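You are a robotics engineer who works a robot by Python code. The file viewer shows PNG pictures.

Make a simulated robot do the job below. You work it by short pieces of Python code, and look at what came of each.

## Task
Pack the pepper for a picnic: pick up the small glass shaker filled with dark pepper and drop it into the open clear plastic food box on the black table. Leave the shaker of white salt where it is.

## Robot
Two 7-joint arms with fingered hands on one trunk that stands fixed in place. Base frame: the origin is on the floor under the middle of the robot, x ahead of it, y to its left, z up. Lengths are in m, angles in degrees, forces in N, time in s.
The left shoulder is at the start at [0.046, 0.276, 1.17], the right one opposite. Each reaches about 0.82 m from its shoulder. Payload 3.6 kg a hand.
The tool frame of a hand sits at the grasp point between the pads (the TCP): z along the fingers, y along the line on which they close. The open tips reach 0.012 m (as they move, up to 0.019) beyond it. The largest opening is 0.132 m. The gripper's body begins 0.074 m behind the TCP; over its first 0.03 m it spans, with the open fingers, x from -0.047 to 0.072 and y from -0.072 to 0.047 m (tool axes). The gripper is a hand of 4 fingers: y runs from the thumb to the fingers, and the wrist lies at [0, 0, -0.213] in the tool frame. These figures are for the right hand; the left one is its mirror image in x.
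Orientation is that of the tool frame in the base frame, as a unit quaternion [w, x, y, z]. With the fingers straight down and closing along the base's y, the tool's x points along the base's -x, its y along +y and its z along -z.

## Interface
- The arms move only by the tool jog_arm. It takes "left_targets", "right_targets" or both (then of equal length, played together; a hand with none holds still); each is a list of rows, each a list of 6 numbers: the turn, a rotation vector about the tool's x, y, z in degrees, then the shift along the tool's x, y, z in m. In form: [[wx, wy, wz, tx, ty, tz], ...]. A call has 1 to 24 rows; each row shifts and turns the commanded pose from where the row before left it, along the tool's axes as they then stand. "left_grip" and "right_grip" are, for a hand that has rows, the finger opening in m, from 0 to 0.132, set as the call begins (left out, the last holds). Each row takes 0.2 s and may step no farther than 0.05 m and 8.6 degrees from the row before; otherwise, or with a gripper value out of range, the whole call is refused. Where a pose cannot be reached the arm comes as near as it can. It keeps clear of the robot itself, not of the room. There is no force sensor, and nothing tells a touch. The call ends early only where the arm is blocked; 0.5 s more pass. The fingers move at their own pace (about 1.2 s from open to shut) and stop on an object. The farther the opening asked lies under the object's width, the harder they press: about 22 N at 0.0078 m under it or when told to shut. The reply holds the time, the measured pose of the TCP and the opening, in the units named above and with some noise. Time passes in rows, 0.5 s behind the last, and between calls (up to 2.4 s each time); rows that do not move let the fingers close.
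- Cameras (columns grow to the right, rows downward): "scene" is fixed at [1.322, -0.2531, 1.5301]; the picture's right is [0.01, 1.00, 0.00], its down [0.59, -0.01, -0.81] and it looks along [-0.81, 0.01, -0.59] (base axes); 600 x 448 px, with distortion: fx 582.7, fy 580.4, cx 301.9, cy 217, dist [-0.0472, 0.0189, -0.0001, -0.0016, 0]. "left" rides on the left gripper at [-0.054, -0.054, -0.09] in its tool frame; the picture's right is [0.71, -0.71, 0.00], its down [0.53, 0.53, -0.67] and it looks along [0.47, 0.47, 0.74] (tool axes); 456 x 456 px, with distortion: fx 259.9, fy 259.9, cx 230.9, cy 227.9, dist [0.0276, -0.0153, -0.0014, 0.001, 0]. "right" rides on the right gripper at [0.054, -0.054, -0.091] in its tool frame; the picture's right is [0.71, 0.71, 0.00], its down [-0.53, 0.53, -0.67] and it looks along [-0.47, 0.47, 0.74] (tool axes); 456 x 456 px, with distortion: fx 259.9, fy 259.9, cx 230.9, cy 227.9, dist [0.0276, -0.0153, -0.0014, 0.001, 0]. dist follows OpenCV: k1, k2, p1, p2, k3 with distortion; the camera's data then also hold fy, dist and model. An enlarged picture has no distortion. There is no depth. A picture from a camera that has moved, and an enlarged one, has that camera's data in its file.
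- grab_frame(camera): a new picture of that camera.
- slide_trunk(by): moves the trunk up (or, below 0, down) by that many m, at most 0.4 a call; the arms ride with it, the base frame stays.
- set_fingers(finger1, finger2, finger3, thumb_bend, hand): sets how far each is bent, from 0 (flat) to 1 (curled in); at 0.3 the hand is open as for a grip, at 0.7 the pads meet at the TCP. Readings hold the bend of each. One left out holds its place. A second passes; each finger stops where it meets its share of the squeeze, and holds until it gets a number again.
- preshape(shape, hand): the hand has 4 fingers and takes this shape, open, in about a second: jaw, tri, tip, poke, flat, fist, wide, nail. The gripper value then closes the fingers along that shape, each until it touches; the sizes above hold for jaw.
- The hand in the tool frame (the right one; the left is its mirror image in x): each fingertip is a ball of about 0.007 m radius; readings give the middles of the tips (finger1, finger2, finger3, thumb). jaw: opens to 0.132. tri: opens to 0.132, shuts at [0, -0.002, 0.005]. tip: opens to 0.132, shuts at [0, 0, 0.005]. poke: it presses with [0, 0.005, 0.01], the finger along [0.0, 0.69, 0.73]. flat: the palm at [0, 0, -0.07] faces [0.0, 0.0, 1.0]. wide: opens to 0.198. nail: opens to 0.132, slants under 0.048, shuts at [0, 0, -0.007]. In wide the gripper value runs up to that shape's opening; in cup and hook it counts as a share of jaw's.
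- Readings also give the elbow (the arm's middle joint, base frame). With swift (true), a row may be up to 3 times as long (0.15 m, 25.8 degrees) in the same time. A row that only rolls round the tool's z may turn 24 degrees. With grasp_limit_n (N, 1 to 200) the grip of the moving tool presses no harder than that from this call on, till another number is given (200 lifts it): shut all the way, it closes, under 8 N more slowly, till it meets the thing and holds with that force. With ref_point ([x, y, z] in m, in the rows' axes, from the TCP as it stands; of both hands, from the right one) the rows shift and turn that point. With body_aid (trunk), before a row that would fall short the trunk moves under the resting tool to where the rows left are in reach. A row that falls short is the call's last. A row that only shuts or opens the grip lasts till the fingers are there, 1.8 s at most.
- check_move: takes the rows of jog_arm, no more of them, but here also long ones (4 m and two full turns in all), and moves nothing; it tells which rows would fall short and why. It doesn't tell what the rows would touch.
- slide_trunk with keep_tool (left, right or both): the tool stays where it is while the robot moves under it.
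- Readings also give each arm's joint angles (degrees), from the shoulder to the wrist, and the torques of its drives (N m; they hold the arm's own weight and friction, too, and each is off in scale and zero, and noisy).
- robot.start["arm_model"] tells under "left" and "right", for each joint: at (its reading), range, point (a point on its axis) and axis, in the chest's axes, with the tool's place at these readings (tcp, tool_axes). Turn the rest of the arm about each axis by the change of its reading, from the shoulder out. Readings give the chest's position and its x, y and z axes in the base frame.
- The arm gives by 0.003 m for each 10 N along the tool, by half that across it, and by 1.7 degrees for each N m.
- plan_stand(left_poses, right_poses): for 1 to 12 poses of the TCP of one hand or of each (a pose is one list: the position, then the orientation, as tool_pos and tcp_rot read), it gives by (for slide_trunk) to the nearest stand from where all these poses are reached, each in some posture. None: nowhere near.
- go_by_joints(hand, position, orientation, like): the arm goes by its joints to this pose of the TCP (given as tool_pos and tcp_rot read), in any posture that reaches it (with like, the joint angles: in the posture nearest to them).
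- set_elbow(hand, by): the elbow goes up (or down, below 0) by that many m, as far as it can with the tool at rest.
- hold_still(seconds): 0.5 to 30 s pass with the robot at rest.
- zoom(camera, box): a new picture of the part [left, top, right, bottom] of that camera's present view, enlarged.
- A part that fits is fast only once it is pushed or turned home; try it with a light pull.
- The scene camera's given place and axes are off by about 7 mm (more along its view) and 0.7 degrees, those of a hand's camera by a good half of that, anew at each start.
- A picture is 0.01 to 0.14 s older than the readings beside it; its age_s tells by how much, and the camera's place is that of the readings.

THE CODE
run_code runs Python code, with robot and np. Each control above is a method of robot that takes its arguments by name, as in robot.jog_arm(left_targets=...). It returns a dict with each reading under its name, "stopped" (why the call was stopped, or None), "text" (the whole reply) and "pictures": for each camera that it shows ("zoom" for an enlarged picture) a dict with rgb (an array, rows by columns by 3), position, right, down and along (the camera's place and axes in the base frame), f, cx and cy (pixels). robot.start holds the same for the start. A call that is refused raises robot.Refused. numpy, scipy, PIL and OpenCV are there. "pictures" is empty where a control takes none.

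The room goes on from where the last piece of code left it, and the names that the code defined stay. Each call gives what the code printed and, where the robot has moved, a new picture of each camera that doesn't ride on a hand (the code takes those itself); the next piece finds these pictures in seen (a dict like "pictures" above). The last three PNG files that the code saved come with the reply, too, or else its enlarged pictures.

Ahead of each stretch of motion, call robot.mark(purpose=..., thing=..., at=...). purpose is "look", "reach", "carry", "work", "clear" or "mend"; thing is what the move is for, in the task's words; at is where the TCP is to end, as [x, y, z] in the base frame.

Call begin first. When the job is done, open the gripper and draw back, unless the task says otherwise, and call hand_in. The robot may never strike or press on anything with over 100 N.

Request:
begin()

```text
The code runs in /workdir/runs/start0.
t: 0.0
left_tool_pos: [0.4151, -0.0595, 1.0261]
left_tcp_rot: [-0.001, 0.0, 1.0, 0.0]
left_gripper_width: 0.1317
left_shape: jaw
left_bend: [0.3, 0.3, 0.3, 0.3]
left_fingertips: [[-0.0729, 0.0003, 0.0055], [-0.0002, 0.0731, 0.0053], [0.073, 0.0004, 0.0044], [0.0004, -0.0737, 0.0054]]
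left_joint angles: [98.6, 15.0, -67.0, 78.4, -85.2, 96.6, -6.4]
left_joint torques: [11.33, 3.29, 5.37, 0.21, -0.08, -0.11, -0.01]
left_elbow: [0.3517, 0.221, 1.2035]
right_tool_pos: [0.3551, -0.4269, 1.0448]
right_tcp_rot: [-0.001, 0.001, 1.0, 0.0]
right_gripper_width: 0.132
right_shape: jaw
right_bend: [0.3, 0.3, 0.3, 0.3]
right_fingertips: [[0.072, -0.0001, 0.0055], [0.0005, 0.0721, 0.0055], [-0.072, 0.0004, 0.005], [0.0009, -0.0732, 0.0048]]
right_joint angles: [41.0, 92.5, -20.8, 117.3, 102.9, -102.0, -50.8]
right_joint torques: [7.11, 9.57, 4.98, -0.7, -0.01, 0.05, -0.02]
right_elbow: [0.1198, -0.5838, 1.1929]
trunk travel left (down, up): [-0.425, 0.251]
chest position: [0.0065, -0.0007, 1.1478]
chest axes: [[0.9996, 0.0, -0.0294], [0.0, 1.0, 0.0001], [0.0294, -0.0001, 0.9996]]
at 0 s; pictures: scene
```

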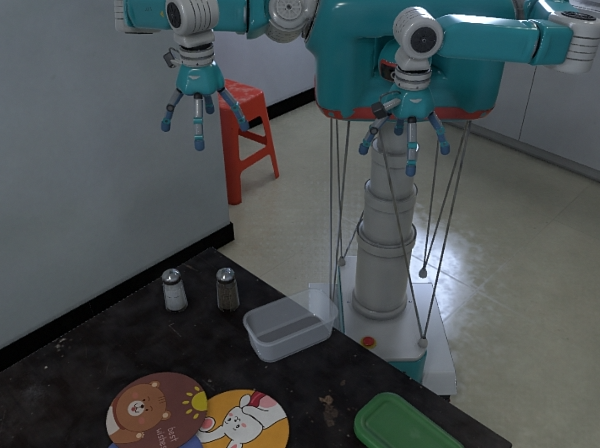

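```python
import numpy as np, cv2
from PIL import Image
print(robot.start.keys())
print(robot.start['arm_model'])
p=robot.start['pictures']['scene']
print({k:v for k,v in p.items() if k!='rgb'})
z1=robot.zoom(camera='scene',box=[140,240,260,330])
z2=robot.zoom(camera='scene',box=[230,270,350,380])
l=robot.grab_frame(camera='left'); r=robot.grab_frame(camera='right')
print(z1['text'])
for n,d,k in(('z1',z1,'zoom'),('z2',z2,'zoom'),('l',l,'left'),('r',r,'right')):
    print(n,{a:b for a,b in d['pictures'][k].items() if a!='rgb'}, d['pictures'][k]['rgb'].shape)
Image.fromarray(z1['pictures']['zoom']['rgb']).save('z1.png')
Image.fromarray(z2['pictures']['zoom']['rgb']).save('z2.png')
Image.fromarray(np.hstack([l['pictures']['left']['rgb'],r['pictures']['right']['rgb']])).save('lr.png')
```

```text
dict_keys(['stopped', 'text', 't', 'left_tool_pos', 'left_tcp_rot', 'left_gripper_width', 'left_shape', 'left_bend', 'left_fingertips', 'left_joint angles', 'left_joint torques', 'left_elbow', 'right_tool_pos', 'right_tcp_rot', 'right_gripper_width', 'right_shape', 'right_bend', 'right_fingertips', 'right_joint angles', 'right_joint torques', 'right_elbow', 'trunk travel left (down, up)', 'chest position', 'chest axes', 'pictures', 'arm_model'])
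{'left': {'at': [98.63, 14.98, -66.96, 78.37, -85.25, 96.57, -6.39], 'range': [[-66.0, 170.0], [-23.0, 147.0], [-147.0, 147.0], [2.0, 144.0], [-164.0, 164.0], [-115.0, 115.0], [-172.0, 172.0]], 'point': [[0.019, 0.2147, 0.0015], [0.0389, 0.2759, 0.0236], [0.1313, 0.2683, 0.036], [0.3443, 0.2217, 0.0677], [0.383, 0.1342, 0.0818], [0.404, -0.0592, 0.1048], [0.4056, -0.0592, 0.0499]], 'axis': [[0.0002, -0.9554, -0.2955], [-0.1509, -0.2921, 0.9444], [-0.9878, 0.0811, -0.1327], [0.124, -0.1042, -0.9868], [-0.1073, 0.9872, -0.1178], [0.9933, 0.1114, 0.0291], [-0.0293, 0.0001, 0.9996]], 'slides': [False, False, False, False, False, False, False], 'tcp': [0.4102, -0.0592, -0.108], 'tool_axes': [[-0.9996, -0.0001, -0.0293], [-0.0001, 1.0, -0.0001], [0.0293, -0.0001, -0.9996]]}, 'right': {'at': [41.0, 92.53, -20.79, 117.3, 102.89, -102.02, -50.79], 'range': [[-66.0, 170.0], [-23.0, 147.0], [-147.0, 147.0], [2.0, 144.0], [-164.0, 164.0], [-115.0, 115.0], [-172.0, 172.0]], 'point': [[0.019, -0.2145, 0.0015], [0.0322, -0.2811, 0.0062], [0.0477, -0.3729, 0.0159], [0.1111, -0.5815, 0.0477], [0.1971, -0.5473, 0.0757], [0.3441, -0.4261, 0.1208], [0.3457, -0.4261, 0.0658]], 'axis': [[-0.0002, -0.9553, 0.2956], [-0.7542, -0.1939, -0.6273], [0.1659, -0.9807, 0.1036], [-0.3262, 0.0446, 0.9442], [0.7509, 0.619, 0.2302], [0.6325, -0.7743, 0.0187], [0.0293, -0.0003, -0.9996]], 'slides': [False, False, False, False, False, False, False], 'tcp': [0.3503, -0.4261, -0.092], 'tool_axes': [[-0.9996, -0.0008, -0.0293], [-0.0008, 1.0, -0.0003], [0.0293, -0.0003, -0.9996]]}}
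{'position': array([ 1.322 , -0.2531,  1.5301]), 'right': array([0.0126, 0.9999, 0.    ]), 'down': array([ 0.5874, -0.0074, -0.8092]), 'along': array([-0.8092,  0.0102, -0.5875]), 'f': 582.7, 'cx': 301.9, 'cy': 217.0, 'fy': 580.4, 'dist': array([-0.0472,  0.0189, -0.0001, -0.0016,  0.    ]), 'model': 'radial', 'age_s': 0.099}
4.92 times; it has an f, cx and cy of its own
z1 {'position': array([ 1.322 , -0.2531,  1.5301]), 'right': array([0.0126, 0.9999, 0.    ]), 'down': array([ 0.5874, -0.0074, -0.8092]), 'along': array([-0.8092,  0.0102, -0.5875]), 'f': 2865.6, 'cx': 802.6, 'cy': -113.6, 'age_s': 0.099} (447, 600, 3)
z2 {'position': array([ 1.322 , -0.2531,  1.5301]), 'right': array([0.0126, 0.9999, 0.    ]), 'down': array([ 0.5874, -0.0074, -0.8092]), 'along': array([-0.8092,  0.0102, -0.5875]), 'f': 2342.7, 'cx': 347.6, 'cy': -213.9, 'age_s': 0.099} (447, 600, 3)
l {'position': array([ 0.4684, -0.114 ,  1.1151]), 'right': array([-7.073e-01, -7.070e-01,  6.000e-04]), 'down': array([-0.525 ,  0.5259,  0.6692]), 'along': array([-0.4734,  0.4729, -0.7432]), 'f': 259.9, 'cx': 230.9, 'cy': 227.9, 'fy': 259.9, 'dist': array([ 0.0276, -0.0153, -0.0014,  0.001 ,  0.    ]), 'model': 'radial', 'age_s': 0.057} (456, 456, 3)
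r {'position': array([ 0.3013, -0.4815,  1.1335]), 'right': array([-0.708 ,  0.7062,  0.0018]), 'down': array([0.5265, 0.5262, 0.6678]), 'along': array([ 0.4706,  0.4737, -0.7443]), 'f': 259.9, 'cx': 230.9, 'cy': 227.9, 'fy': 259.9, 'dist': array([ 0.0276, -0.0153, -0.0014,  0.001 ,  0.    ]), 'model': 'radial', 'age_s': 0.031} (456, 456, 3)
at 0 s; pictures: z1.png, z2.png, lr.png
```

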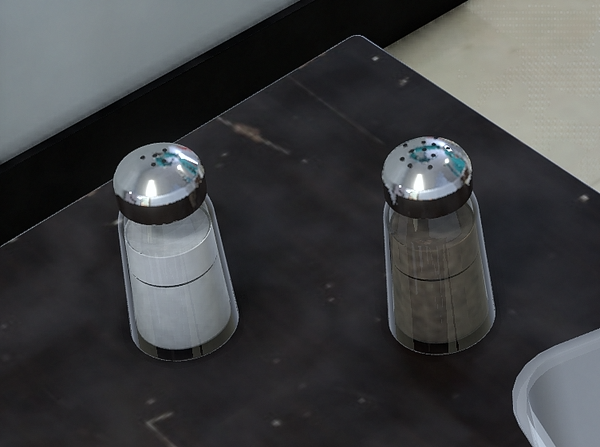

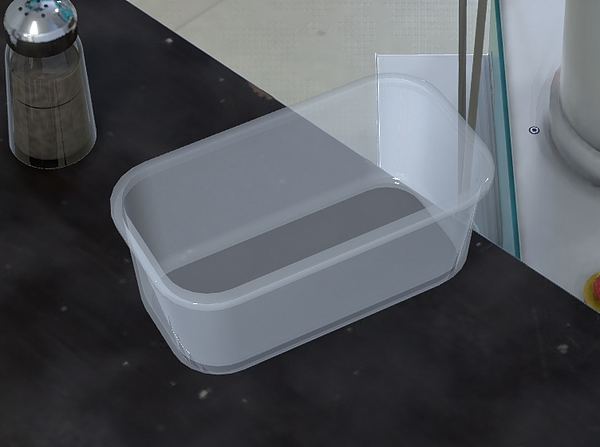

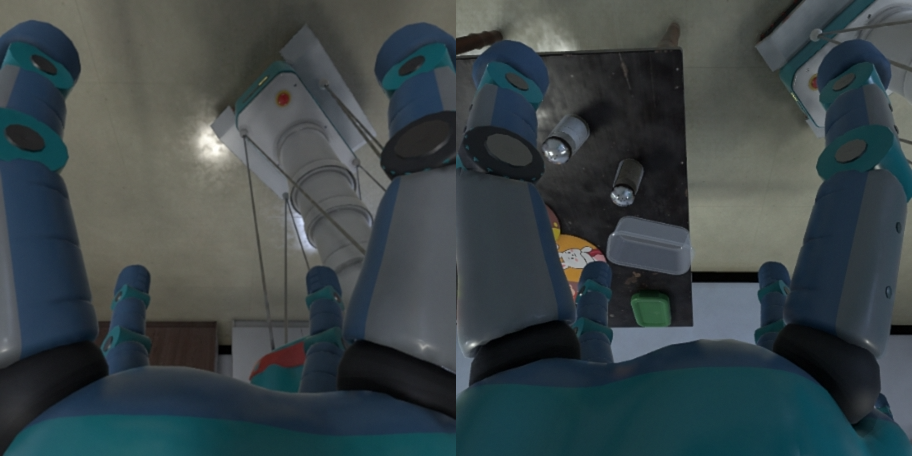

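```python
z3=robot.zoom(camera='right',box=[75,100,205,230])
z4=robot.zoom(camera='right',box=[135,195,255,315])
Z1,Z2,Z3,Z4=[d['pictures']['zoom'] for d in (z1,z2,z3,z4)]
for d in (Z3,Z4): print({a:b for a,b in d.items() if a!='rgb'}, d['rgb'].shape)
def up(a,s=2): return cv2.resize(a,None,fx=s,fy=s,interpolation=cv2.INTER_CUBIC)
Image.fromarray(up(Z3['rgb'])).save('z3.png')
Image.fromarray(up(Z4['rgb'])).save('z4.png')
Image.fromarray(up(r['pictures']['right']['rgb'])).save('r.png')
```

```text
{'position': array([ 0.3013, -0.4815,  1.1335]), 'right': array([-0.708 ,  0.7062,  0.0018]), 'down': array([0.5265, 0.5262, 0.6678]), 'along': array([ 0.4706,  0.4737, -0.7443]), 'f': 917.4, 'cx': 546.8, 'cy': 448.0, 'age_s': 0.031} (456, 456, 3)
{'position': array([ 0.3013, -0.4815,  1.1335]), 'right': array([-0.708 ,  0.7062,  0.0018]), 'down': array([0.5265, 0.5262, 0.6678]), 'along': array([ 0.4706,  0.4737, -0.7443]), 'f': 989.0, 'cx': 364.1, 'cy': 125.1, 'age_s': 0.031} (456, 456, 3)
at 0 s; pictures: z3.png, z4.png, r.png
```

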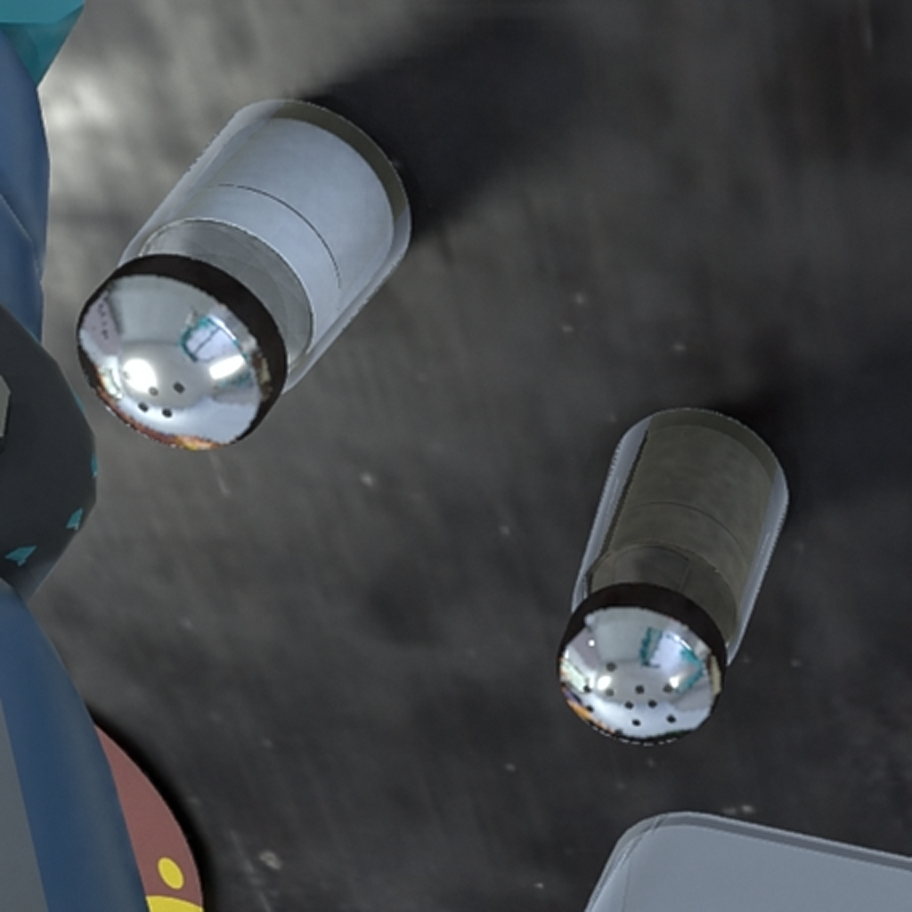

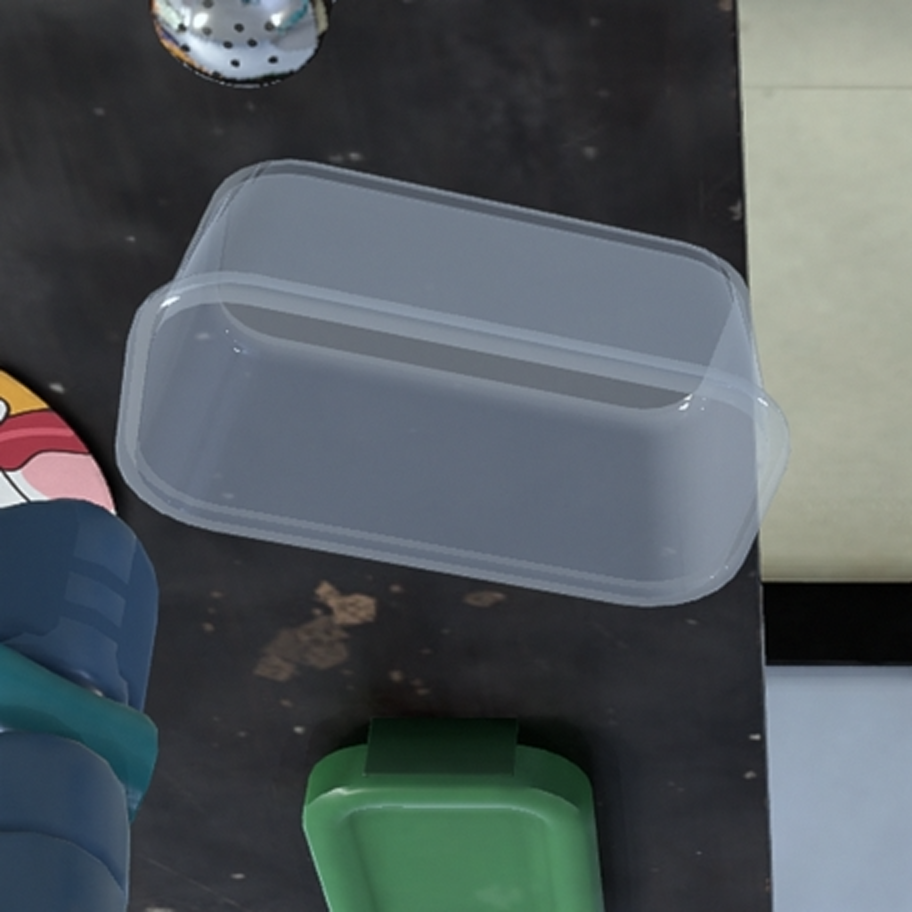

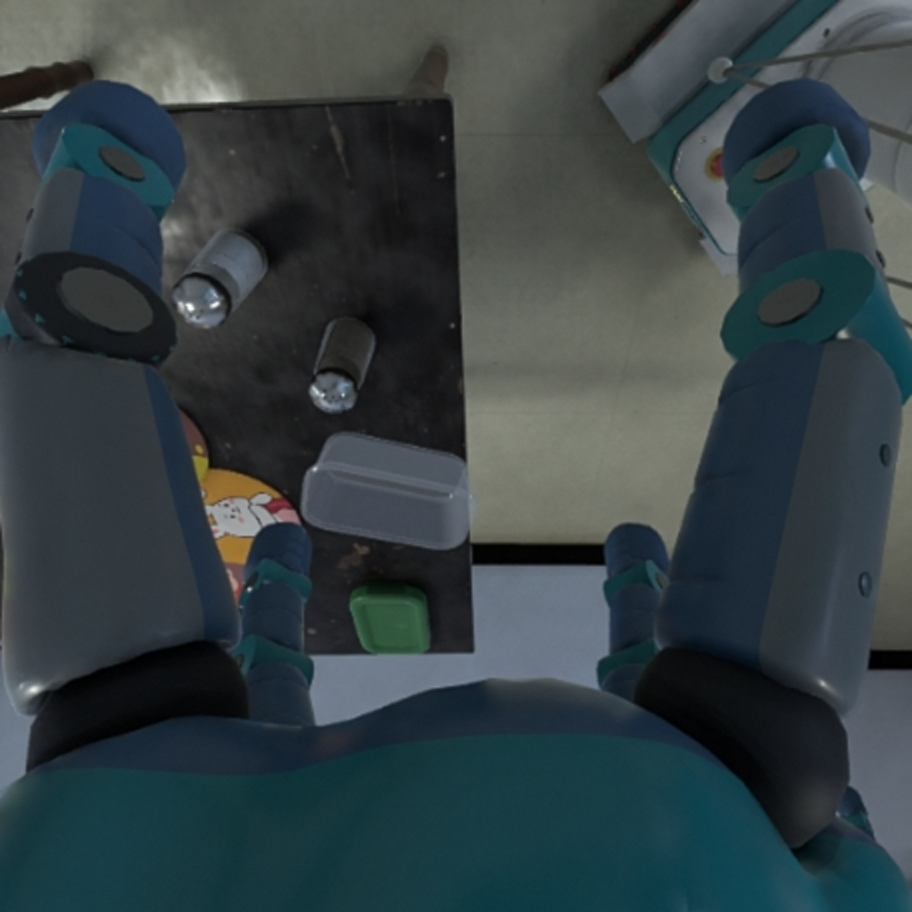

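```python
def ray(c,u,v):
    if 'dist' in c:
        K=np.array([[c['f'],0,c['cx']],[0,c['fy'],c['cy']],[0,0,1]])
        x,y=cv2.undistortPoints(np.array([[[u,v]]],float),K,np.array(c['dist']))[0,0]
    else: x=(u-c['cx'])/c['f']; y=(v-c['cy'])/c['f']
    d=c['right']*x+c['down']*y+c['along']
    return np.array(c['position']),d/np.linalg.norm(d)
def tri(*rs):
    A=np.zeros((3,3));b=np.zeros(3)
    for o,d in rs:
        M=np.eye(3)-np.outer(d,d);A+=M;b+=M@o
    p=np.linalg.solve(A,b)
    return p.round(4),[round(float(np.linalg.norm(np.cross(p-o,d))),4) for o,d in rs]
def atz(rr,z):
    o,d=rr; return (o+d*(z-o[2])/d[2]).round(4)
def proj(c,P):
    P=np.atleast_2d(P)-c['position']
    X=np.stack([P@c['right'],P@c['down'],P@c['along']],1)
    if 'dist' in c:
        K=np.array([[c['f'],0,c['cx']],[0,c['fy'],c['cy']],[0,0,1]])
        return cv2.projectPoints(X,np.zeros(3),np.zeros(3),K,np.array(c['dist']))[0][:,0]
    return np.stack([X[:,0]/X[:,2]*c['f']+c['cx'],X[:,1]/X[:,2]*c['f']+c['cy']],1)
R0=r['pictures']['right']; S0=p
print('pepper top',tri(ray(Z1,422,152),ray(Z3,641/2,700/2)))
print('salt top',tri(ray(Z1,156,158),ray(Z3,160/2,400/2)))
print('table corner',tri(ray(Z1,358,36),ray(R0,451/2,98/2)))
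print('spot',tri(ray(Z1,403,83),ray(R0,441/2,174/2)))
print('spot2',tri(ray(Z1,583,198),ray(R0,452/2,325/2)))
print('stain',tri(ray(S0,327,400),ray(Z4,352/2,606/2)))
print('stain',tri(ray(Z2,204,394),ray(Z4,297/2,730/2)))
zs=robot.zoom(camera='scene',box=[195,255,265,325])['pictures']['zoom']
zs2=robot.zoom(camera='scene',box=[230,270,400,440])['pictures']['zoom']
Image.fromarray(up(zs['rgb'])).save('a.png');Image.fromarray(up(zs2['rgb'])).save('b.png')
```

```text
pepper top (array([ 0.5214, -0.387 ,  0.8278]), [0.0034, 0.0034])
salt top (array([ 0.5253, -0.4858,  0.8306]), [0.0049, 0.0049])
table corner (array([ 0.342 , -0.442 ,  0.7378]), [0.0063, 0.0063])
spot (array([ 0.3771, -0.4179,  0.74  ]), [0.0057, 0.0057])
spot2 (array([ 0.452 , -0.3356,  0.7406]), [0.0043, 0.0043])
stain (array([ 0.741 , -0.2068,  0.7412]), [0.0018, 0.0018])
stain (array([ 0.7146, -0.2719,  0.8149]), [0.0323, 0.0323])
at 0 s; pictures: a.png, b.png
```

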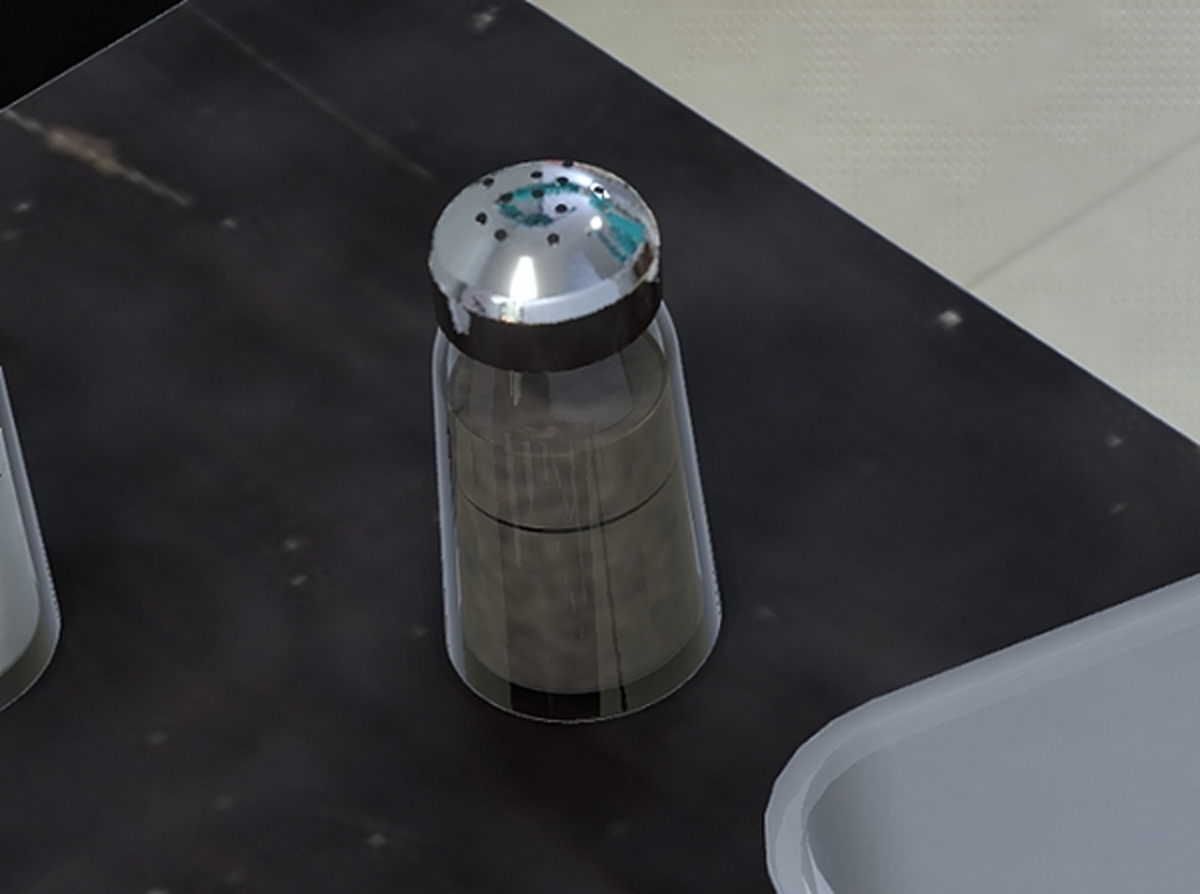

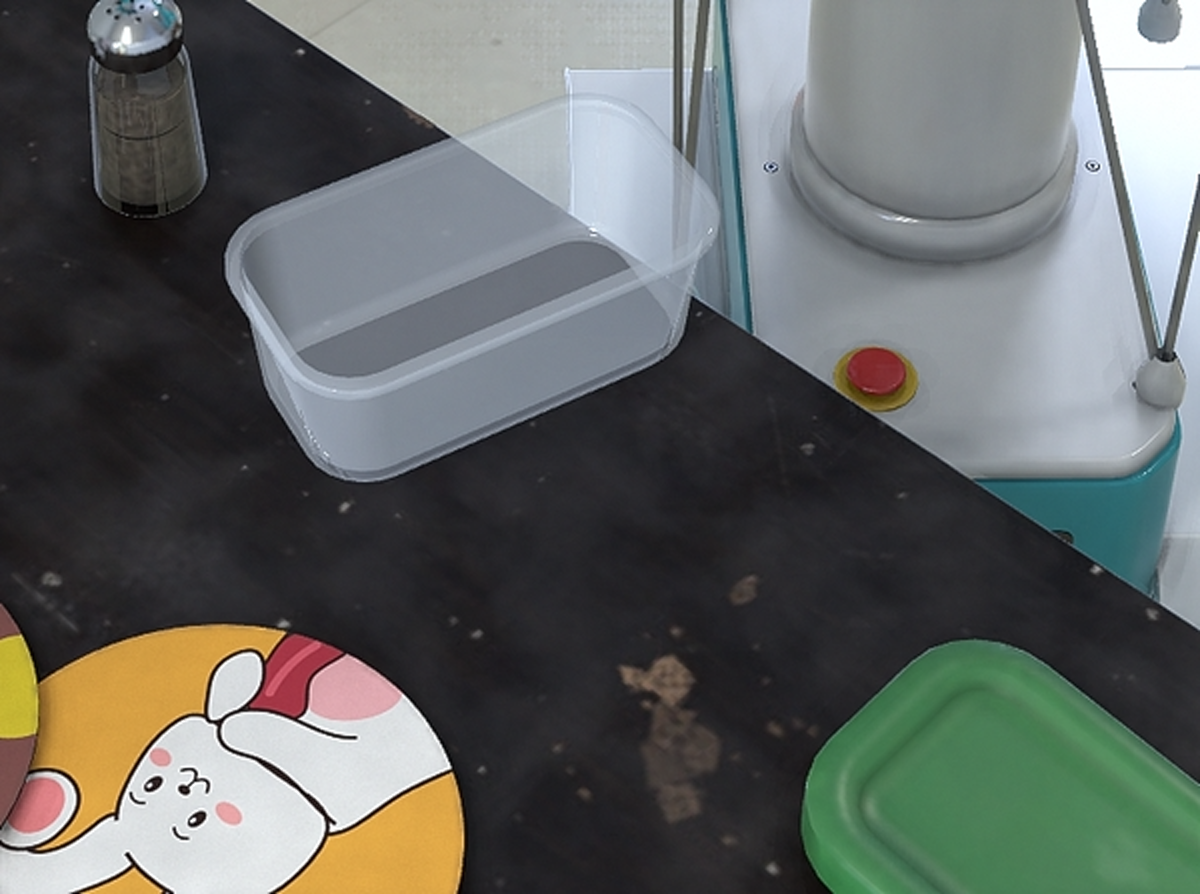

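```python
from scipy.optimize import least_squares
# outer rim points
ptsS=np.array([(225,265),(232,235),(255,213),(350,177),(450,137),(560,98),(590,94),(625,103),(670,143),(712,192),(720,220),(708,250),(228,285),(262,333)])/2
ptsR=np.array([(117,445),(122,385),(130,325),(155,293),(215,272),(130,490),(190,527),(400,566),(600,601),(660,605),(720,585),(760,525),(790,445),(775,402),(500,320)])/2
def sd(P,cx,cy,a,L,W,rad):
    q=P[:,:2]-[cx,cy]; c,s=np.cos(a),np.sin(a)
    q=np.abs(np.stack([q[:,0]*c+q[:,1]*s,-q[:,0]*s+q[:,1]*c],1))-[L/2-rad,W/2-rad]
    return np.linalg.norm(np.maximum(q,0),axis=1)+np.minimum(q.max(1),0)-rad
def atz_(rr,z):
    o,d=rr; return o+d*(z-o[2])/d[2]
def res(x):
    A=np.array([atz_(ray(zs2,*u),x[6]) for u in ptsS]);B=np.array([atz_(ray(Z4,*u),x[6]) for u in ptsR])
    return np.r_[sd(A,*x[:6]),sd(B,*x[:6])]
f=least_squares(res,[0.58,-0.27,2.2,0.16,0.1,0.02,0.795]); print(f.x.round(4),np.degrees(f.x[2]),f.fun.round(4))
for z in (0.79,0.795,0.80):
  for c,pts in((zs2,ptsS),(Z4,ptsR)):
    A=np.array([atz_(ray(c,*u),z) for u in pts])
    g=least_squares(lambda x:sd(A,*x),f.x[:6]);print(z,g.x.round(4),np.degrees(g.x[2]).round(1),np.abs(g.fun).max().round(4))
# shaker
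for c,pts in((zs,[(448,650),(470,690),(520,716),(575,722),(640,712),(700,670),(720,620)]),(Z3,[(625,430),(650,413),(690,407),(740,422),(775,455),(788,500)])):
    A=np.array([atz_(ray(c,u/2,v/2),0.741) for u,v in pts])
    g=least_squares(lambda x:np.linalg.norm(A[:,:2]-x[:2],axis=1)-x[2],[0.52,-0.387,0.02]);print('base',g.x.round(4))
print(atz(ray(zs,538/2,194/2),0.828),atz(ray(Z3,641/2,700/2),0.828))
# scene camera against the fingertips
zh=robot.zoom(camera='scene',box=[140,50,270,170])['pictures']['zoom']
from scipy.spatial.transform import Rotation as Rot
def Rq(q): return Rot.from_quat([q[1],q[2],q[3],q[0]])
s=robot.start
T=Rq(s['right_tcp_rot']).apply(s['right_fingertips'])+s['right_tool_pos']
im=up(zh['rgb']).copy()
for u in proj(zh,T): cv2.circle(im,(int(u[0]*2),int(u[1]*2)),4,(255,0,0),-1)
Image.fromarray(im).save('a.png')
```

```text
[ 0.609  -0.2658  2.0846  0.1635  0.0949  0.0289  0.7986] 119.4373713484308 [-0.0045 -0.0017  0.0004 -0.0005 -0.0005 -0.0008  0.0016  0.0025  0.0028
  0.0025  0.0016  0.0003 -0.0048 -0.0055  0.0026  0.0029  0.0031  0.0031
  0.0025  0.0029  0.0005 -0.0005 -0.0002 -0.0013 -0.0027 -0.003  -0.0032
 -0.0019  0.0017]
0.79 [ 0.5976 -0.263   2.0621  0.1629  0.0925  0.0275] 118.1 0.0006
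0.79 [ 0.6178 -0.2635  2.0816  0.1672  0.0984  0.0296] 119.3 0.0006
0.795 [ 0.6025 -0.263   2.0621  0.1618  0.0919  0.0273] 118.1 0.0006
0.795 [ 0.6132 -0.2666  2.0816  0.1648  0.097   0.0292] 119.3 0.0006
0.8 [ 0.6074 -0.2629  2.0621  0.1607  0.0913  0.0272] 118.1 0.0006
0.8 [ 0.6086 -0.2698  2.0816  0.1623  0.0956  0.0288] 119.3 0.0006
base [ 0.518  -0.3829  0.0206]
base [ 0.524  -0.3915  0.0215]
[ 0.519 -0.383  0.828] [ 0.5218 -0.3904  0.828 ]
at 0 s; pictures: a.png
```

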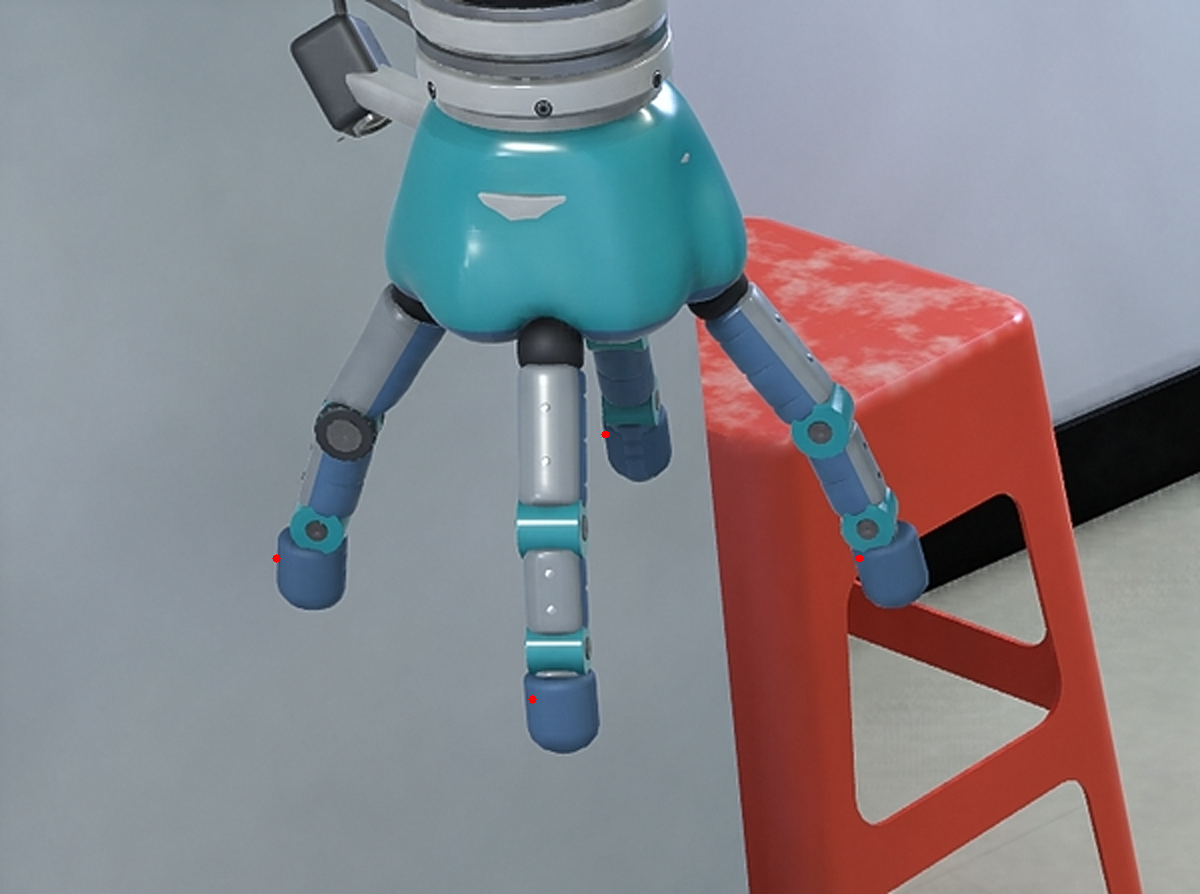

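```python
zl=robot.zoom(camera='scene',box=[345,75,465,195])['pictures']['zoom']
TL=Rq(s['left_tcp_rot']).apply(s['left_fingertips'])+s['left_tool_pos']
im=up(zl['rgb']).copy()
print(proj(zl,TL)*2, proj(zh,T)*2)
for u in proj(zl,TL): cv2.circle(im,(int(u[0]*2),int(u[1]*2)),4,(255,0,0),-1)
Image.fromarray(im).save('a.png')
im=up(R0['rgb']).copy()
for u in proj(R0,T): cv2.circle(im,(int(u[0]*2),int(u[1]*2)),4,(255,0,0),-1)
Image.fromarray(im).save('b.png')
def quat(R): 
    q=R.as_quat(); return [float(q[3]),float(q[0]),float(q[1]),float(q[2])]
Rd=Rq([0,0,1,0])
for yaw in (-45,-30,-15,0,15,30):
    Rg=Rot.from_euler('z',yaw,degrees=True)*Rd
    print(yaw,robot.plan_stand(right_poses=[[0.523,-0.391,0.78]+quat(Rg),[0.523,-0.391,0.9]+quat(Rg),[0.608,-0.27,0.785]+quat(Rg),[0.608,-0.27,0.92]+quat(Rg)])['text'])
```

```text
[[641.66945438 709.62099198]
 [893.18136189 549.24246057]
 [548.46958279 406.21652783]
 [285.61322301 552.14834632]] [[605.4608573  434.87180682]
 [859.56162211 558.64204571]
 [532.0993286  699.70300288]
 [276.66824724 558.20289171]]
-45 by: -0.2
-30 by: -0.2
-15 by: -0.2
0 by: -0.2
15 by: -0.2
30 by: -0.2
at 0 s; pictures: scene, a.png, b.png
```

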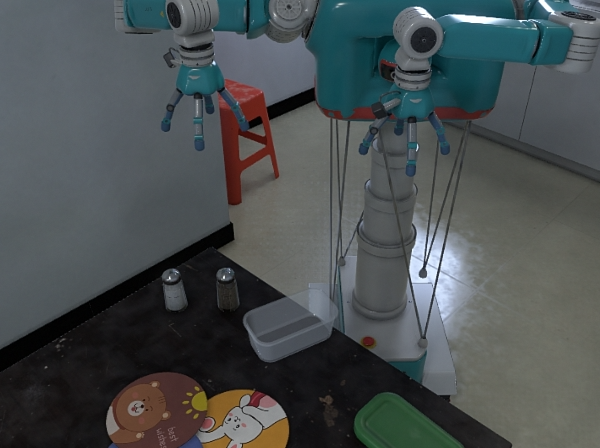

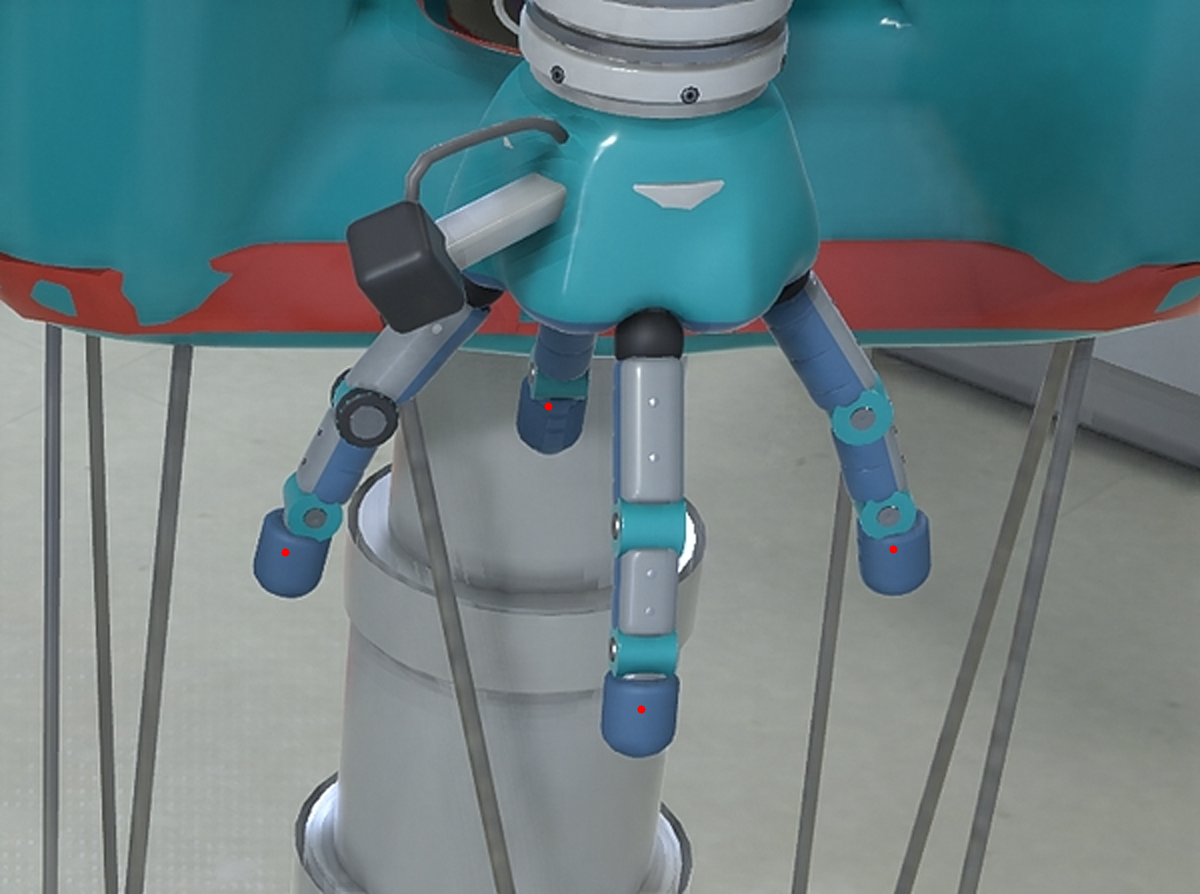

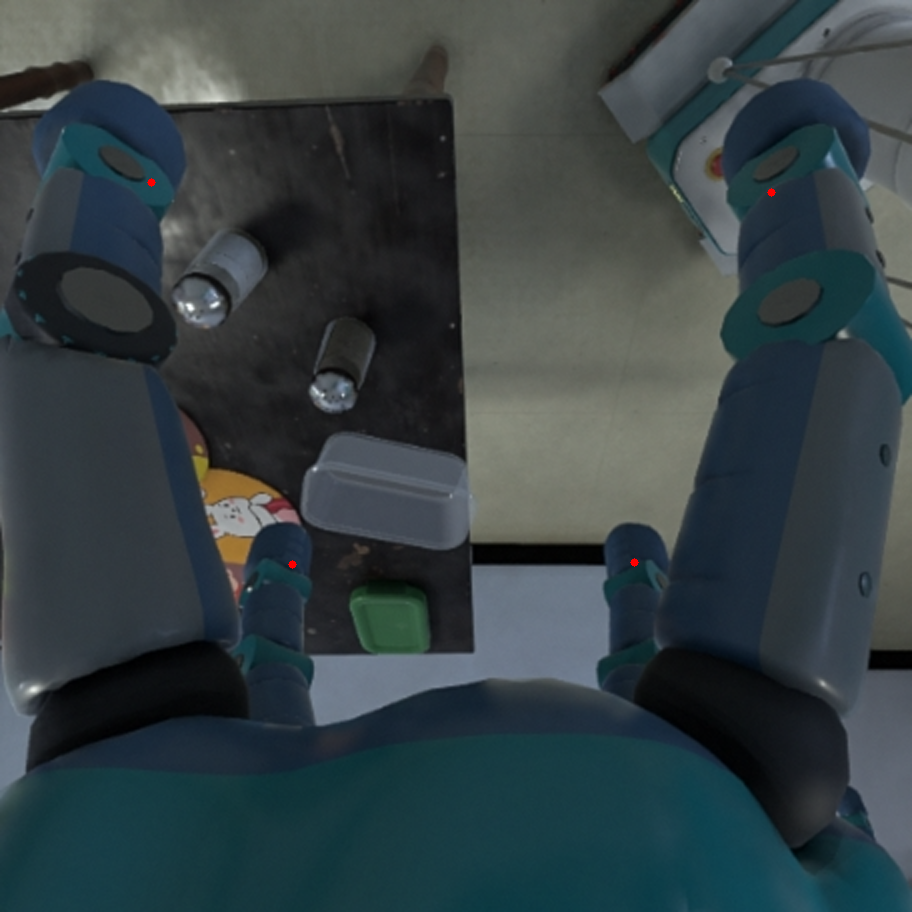

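```python
im=up(S0['rgb'][40:200,140:480],4).copy()
for u in proj(S0,np.r_[T,TL]): cv2.circle(im,(int((u[0]-140+.5)*4),int((u[1]-40+.5)*4)),3,(255,0,0),-1)
Image.fromarray(im).save('a.png')
def adj(c,x):
    c=dict(c); Rr=Rot.from_rotvec(x[3:6])
    c['position']=c['position']+x[:3]
    for k in('right','down','along'): c[k]=Rr.apply(c[k])
    return c
pairs=[((zs,538/2,194/2),(Z3,641/2,700/2)),((Z1,156,158),(Z3,80,200)),((Z1,358,36),(R0,451/2,98/2)),((Z1,403,83),(R0,441/2,87)),((Z1,583,198),(R0,226,162.5)),((zs2,665/2,678/2),(Z4,352/2,606/2)),((zs2,744/2,590/2),(Z4,484/2,598/2)),((zs2,1097/2,570/2),(Z4,755/2,737/2)),((zs2,1153/2,614/2),(Z4,751/2,775/2))]
obsS=[(zh,T,np.array([(640,452),(895,577),(562,722),(312,578)])/2),(zl,TL,np.array([(640,724),(895,564),(550,424),(288,567)])/2)]
def res(x):
    o=[]
    for (a,b) in pairs:
        o1,d1=ray(adj(a[0],x[:6]),*a[1:]);o2,d2=ray(adj(b[0],x[6:12]),*b[1:])
        n=np.cross(d1,d2);o.append((o2-o1)@n/np.linalg.norm(n)/0.001)
    for c,P,u in obsS: o+=list(((proj(adj(c,x[:6]),P)-u)/c['f']/0.002).ravel())
    o+=list(x[:3]/0.007)+list(x[3:6]/np.radians(.5))+list(x[6:9]/0.004)+list(x[9:12]/np.radians(.3))
    return np.array(o)
f2=least_squares(res,np.zeros(12));X=f2.x;print(X.round(4),f2.fun.round(1))
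for a,b in pairs: print(tri(ray(adj(a[0],X[:6]),*a[1:]),ray(adj(b[0],X[6:]),*b[1:])))
```

```text
[ 0.012   0.0056  0.0103 -0.0047  0.0008  0.008  -0.0007  0.0024  0.0005
  0.0031  0.0013 -0.0045] [-0.6 -0.4  0.8  0.4 -0.1  0.2  0.1 -0.  -0.2 -0.6  0.3 -1.3  0.  -0.1
 -0.6 -0.1 -0.1  0.6  0.   0.1  0.1  0.8 -0.1  0.9  0.1  1.7  0.8  1.5
 -0.5  0.1  0.9 -0.2  0.6  0.1  0.6  0.3 -0.9]
(array([ 0.5202, -0.3887,  0.8298]), [0.0003, 0.0003])
(array([ 0.5254, -0.4885,  0.8309]), [0.0002, 0.0002])
(array([ 0.3419, -0.4445,  0.7408]), [0.0004, 0.0004])
(array([ 0.3769, -0.4203,  0.7427]), [0.0002, 0.0002])
(array([ 0.4517, -0.3377,  0.7429]), [0.0001, 0.0001])
(array([ 0.7423, -0.2063,  0.7408]), [0.0001, 0.0001])
(array([ 0.7092, -0.1794,  0.7414]), [0.0001, 0.0001])
(array([ 0.7023, -0.0642,  0.7416]), [0.0, 0.0])
(array([ 0.7196, -0.0489,  0.7415]), [0.0001, 0.0001])
at 0 s; pictures: a.png
```

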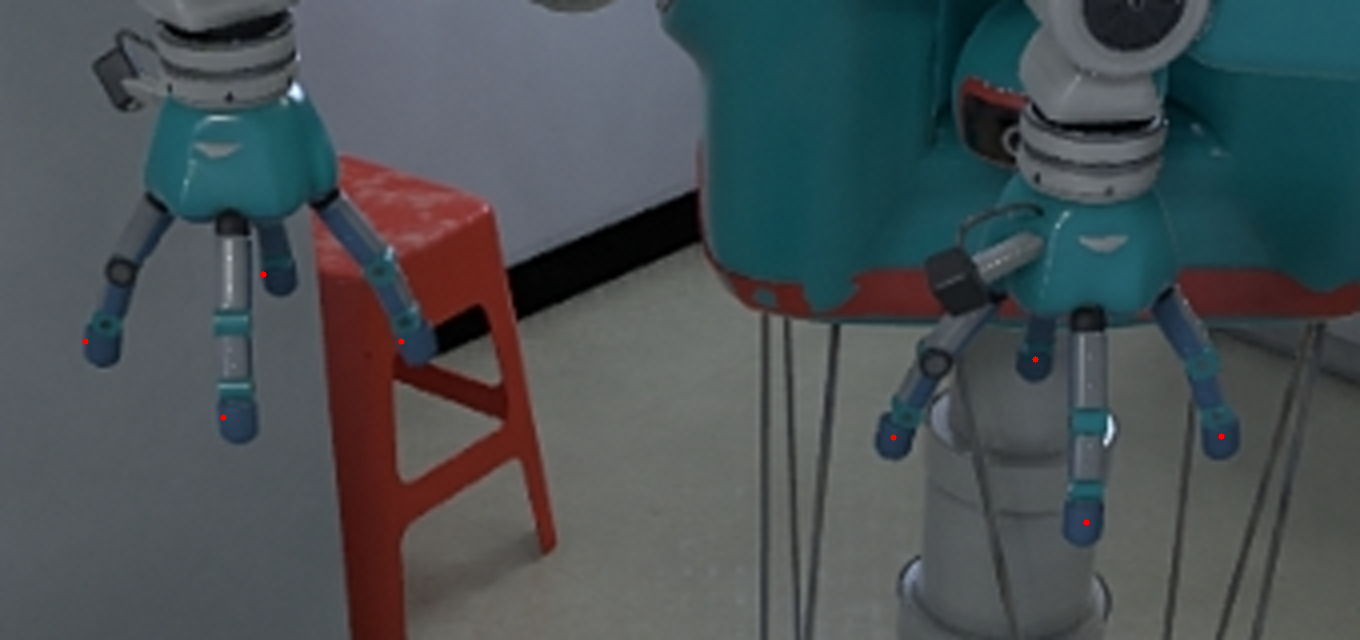

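```python
XS,XR=X[:6],X[6:]
def res(x):
    A=np.array([atz_(ray(adj(zs2,XS),*u),x[6]) for u in ptsS]);B=np.array([atz_(ray(adj(Z4,XR),*u),x[6]) for u in ptsR])
    return np.r_[sd(A,*x[:6]),sd(B,*x[:6])]
f=least_squares(res,f.x); print(f.x.round(4),np.degrees(f.x[2]),np.abs(f.fun).max())
BOX=f.x.copy()
Rg=Rot.from_euler('z',-16,degrees=True)*Rd
def rows_from(p0,R0_,poses):
    out=[];p0=np.array(p0,float)
    for p1,R1 in poses:
        p1=np.array(p1,float)
        out.append(list(map(float,np.r_[(R0_.inv()*R1).as_rotvec(degrees=True),R0_.inv().apply(p1-p0)])))
        p0,R0_=p1,R1
    return out
cp,cR=np.array(s['right_tool_pos']),Rq(s['right_tcp_rot'])
print(robot.check_move(right_targets=rows_from(cp,cR,[([0.52,-0.389,1.04],Rg),([0.52,-0.389,0.88],Rg),([0.52,-0.389,0.792],Rg),([0.52,-0.389,0.885],Rg),([0.608,-0.267,0.885],Rg),([0.608,-0.267,0.796],Rg)]))['text'])
print(robot.plan_stand(right_poses=[[0.52,-0.389,0.792]+quat(Rg),[0.52,-0.389,0.89]+quat(Rg),[0.608,-0.267,0.795]+quat(Rg),[0.608,-0.267,0.92]+quat(Rg)])['text'])
```

```text
[ 0.609  -0.2669  2.0717  0.1629  0.0951  0.0285  0.8   ] 118.70077811459213 0.0010205167791366779
every row is in reach
right fingertips at the last pose, as now bent (base frame): [[0.538, -0.246, 0.792], [0.627, -0.196, 0.792], [0.677, -0.285, 0.792], [0.587, -0.336, 0.792]]
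by: -0.1
at 0 s; pictures: scene
```

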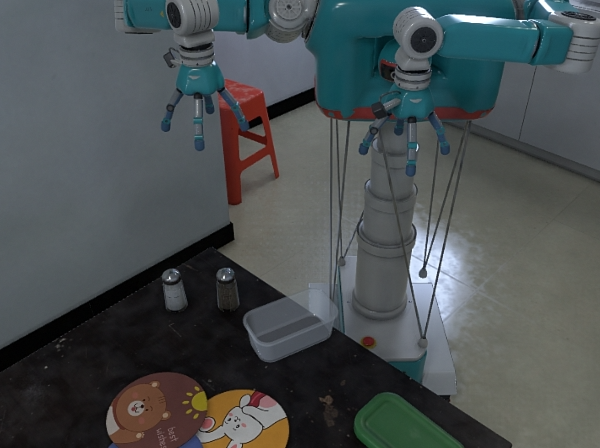

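```python
for d in ([0.608,-0.267,0.785],[0.615,-0.267,0.79],[0.625,-0.267,0.79],[0.64,-0.267,0.79]):
    print(d,robot.check_move(right_targets=rows_from(cp,cR,[([0.52,-0.389,0.88],Rg),([0.52,-0.389,0.792],Rg),([0.52,-0.389,0.885],Rg),([0.608,-0.267,0.885],Rg),(d,Rg)]))['text'][:400])
```

```text
[0.608, -0.267, 0.785] every row is in reach
right fingertips at the last pose, as now bent (base frame): [[0.538, -0.246, 0.781], [0.627, -0.196, 0.781], [0.677, -0.285, 0.781], [0.588, -0.336, 0.781]]
[0.615, -0.267, 0.79] every row is in reach
right fingertips at the last pose, as now bent (base frame): [[0.545, -0.246, 0.786], [0.634, -0.196, 0.786], [0.684, -0.285, 0.786], [0.594, -0.336, 0.786]]
[0.625, -0.267, 0.79] every row is in reach
right fingertips at the last pose, as now bent (base frame): [[0.555, -0.246, 0.786], [0.644, -0.196, 0.786], [0.694, -0.285, 0.786], [0.604, -0.336, 0.786]]
[0.64, -0.267, 0.79] right hand would fall short: row 5 (row 5: the arm is stretched; short by 0.017 m and 0.0 degrees; the last pose is in reach with the trunk moved by -0.05 m; with body_aid the robot looks for a place from which the rows are in reach)
right fingertips at the last pose, as now bent (base frame): [[0.57, -0.246, 0.786], [0.659, -0.196, 0.786], [0.709, -0.285, 0.786], [0.62, -0.336, 0.786]]
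at 0 s; pictures: scene
```

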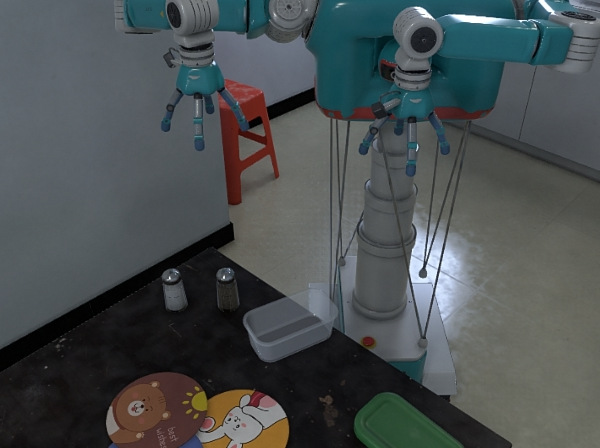

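```python
from scipy.spatial.transform import Slerp
def bez(P,n,ease=True):
    P=np.array(P,float)
    t=np.linspace(0,1,400)
    from math import comb
    k=len(P)-1
    C=sum(comb(k,i)*((1-t)**(k-i)*t**i)[:,None]*P[i] for i in range(k+1))
    L=np.r_[0,np.cumsum(np.linalg.norm(np.diff(C,axis=0),axis=1))]
    u=np.arange(1,n+1)/n
    if ease: u=0.5*u+0.5*(3*u**2-2*u**3)
    return [np.array([np.interp(x*L[-1],L,C[:,j]) for j in range(3)]) for x in u],u
def go(P,R1,n,**kw):
    global cp,cR
    pts,u=bez([cp]+list(P),n)
    sl=Slerp([0,1],Rot.concatenate([cR,R1]))
    rows=rows_from(cp,cR,[(q,sl(min(1,x))) for q,x in zip(pts,u)])
    o=robot.jog_arm(right_targets=rows,**kw)
    cp,cR=pts[-1],R1
    print(o['stopped'],o['right_tool_pos'],o['right_tcp_rot'],o['right_gripper_width'],o['right_joint angles'],o['right_joint torques'])
    return o
robot.mark(purpose='reach',thing='small glass shaker filled with dark pepper',at=[0.520,-0.389,0.875])
o=go([[0.50,-0.394,1.0],[0.520,-0.389,0.875]],Rg,9,right_grip=0.08)
print(o['text'])
R1=robot.grab_frame(camera='right')['pictures']['right']
Sz=robot.zoom(camera='scene',box=[140,170,320,330])['pictures']['zoom']
Image.fromarray(up(R1['rgb'])).save('a.png');Image.fromarray(up(Sz['rgb'])).save('b.png')
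```

```text
None [0.5176, -0.3872, 0.8771] [-0.001, 0.137, 0.991, 0.0] 0.0797 [53.8, 58.9, -46.7, 81.8, 75.6, -92.3, -45.2] [12.06, 8.23, 5.21, 1.58, 0.02, 0.0, -0.01]
t: 3.0
left_tool_pos: [0.4154, -0.0595, 1.0258]
left_tcp_rot: [-0.001, 0.0, 1.0, 0.0]
left_gripper_width: 0.1317
left_shape: jaw
left_bend: [0.3, 0.3, 0.3, 0.3]
left_fingertips: [[-0.0729, 0.0003, 0.0055], [-0.0002, 0.0731, 0.0053], [0.073, 0.0004, 0.0044], [0.0004, -0.0737, 0.0054]]
left_joint angles: [98.0, 14.8, -67.2, 78.4, -85.7, 96.2, -6.4]
left_joint torques: [11.0, 3.18, 5.27, 0.39, -0.14, -0.16, 0.0]
left_elbow: [0.352, 0.2241, 1.2086]
right_tool_pos: [0.5176, -0.3872, 0.8771]
right_tcp_rot: [-0.001, 0.137, 0.991, 0.0]
right_gripper_width: 0.0797
right_shape: jaw
right_bend: [0.46, 0.46, 0.46, 0.46]
right_fingertips: [[0.0459, -0.0005, 0.0049], [0.0005, 0.0465, 0.0053], [-0.0465, 0.0001, 0.0054], [0.0005, -0.0475, 0.0047]]
right_joint angles: [53.8, 58.9, -46.7, 81.8, 75.6, -92.3, -45.2]
right_joint torques: [12.06, 8.23, 5.21, 1.58, 0.02, 0.0, -0.01]
right_elbow: [0.2524, -0.4992, 1.0898]
right joints allow a turn about the tool's z of: [230.0, -120.0]
trunk travel left (down, up): [-0.425, 0.251]
chest position: [0.0066, -0.0004, 1.1527]
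chest axes: [[0.9996, 0.0, -0.028], [0.0, 1.0, 0.0001], [0.028, -0.0001, 0.9996]]
at 3 s; pictures: scene, a.png, b.png
```

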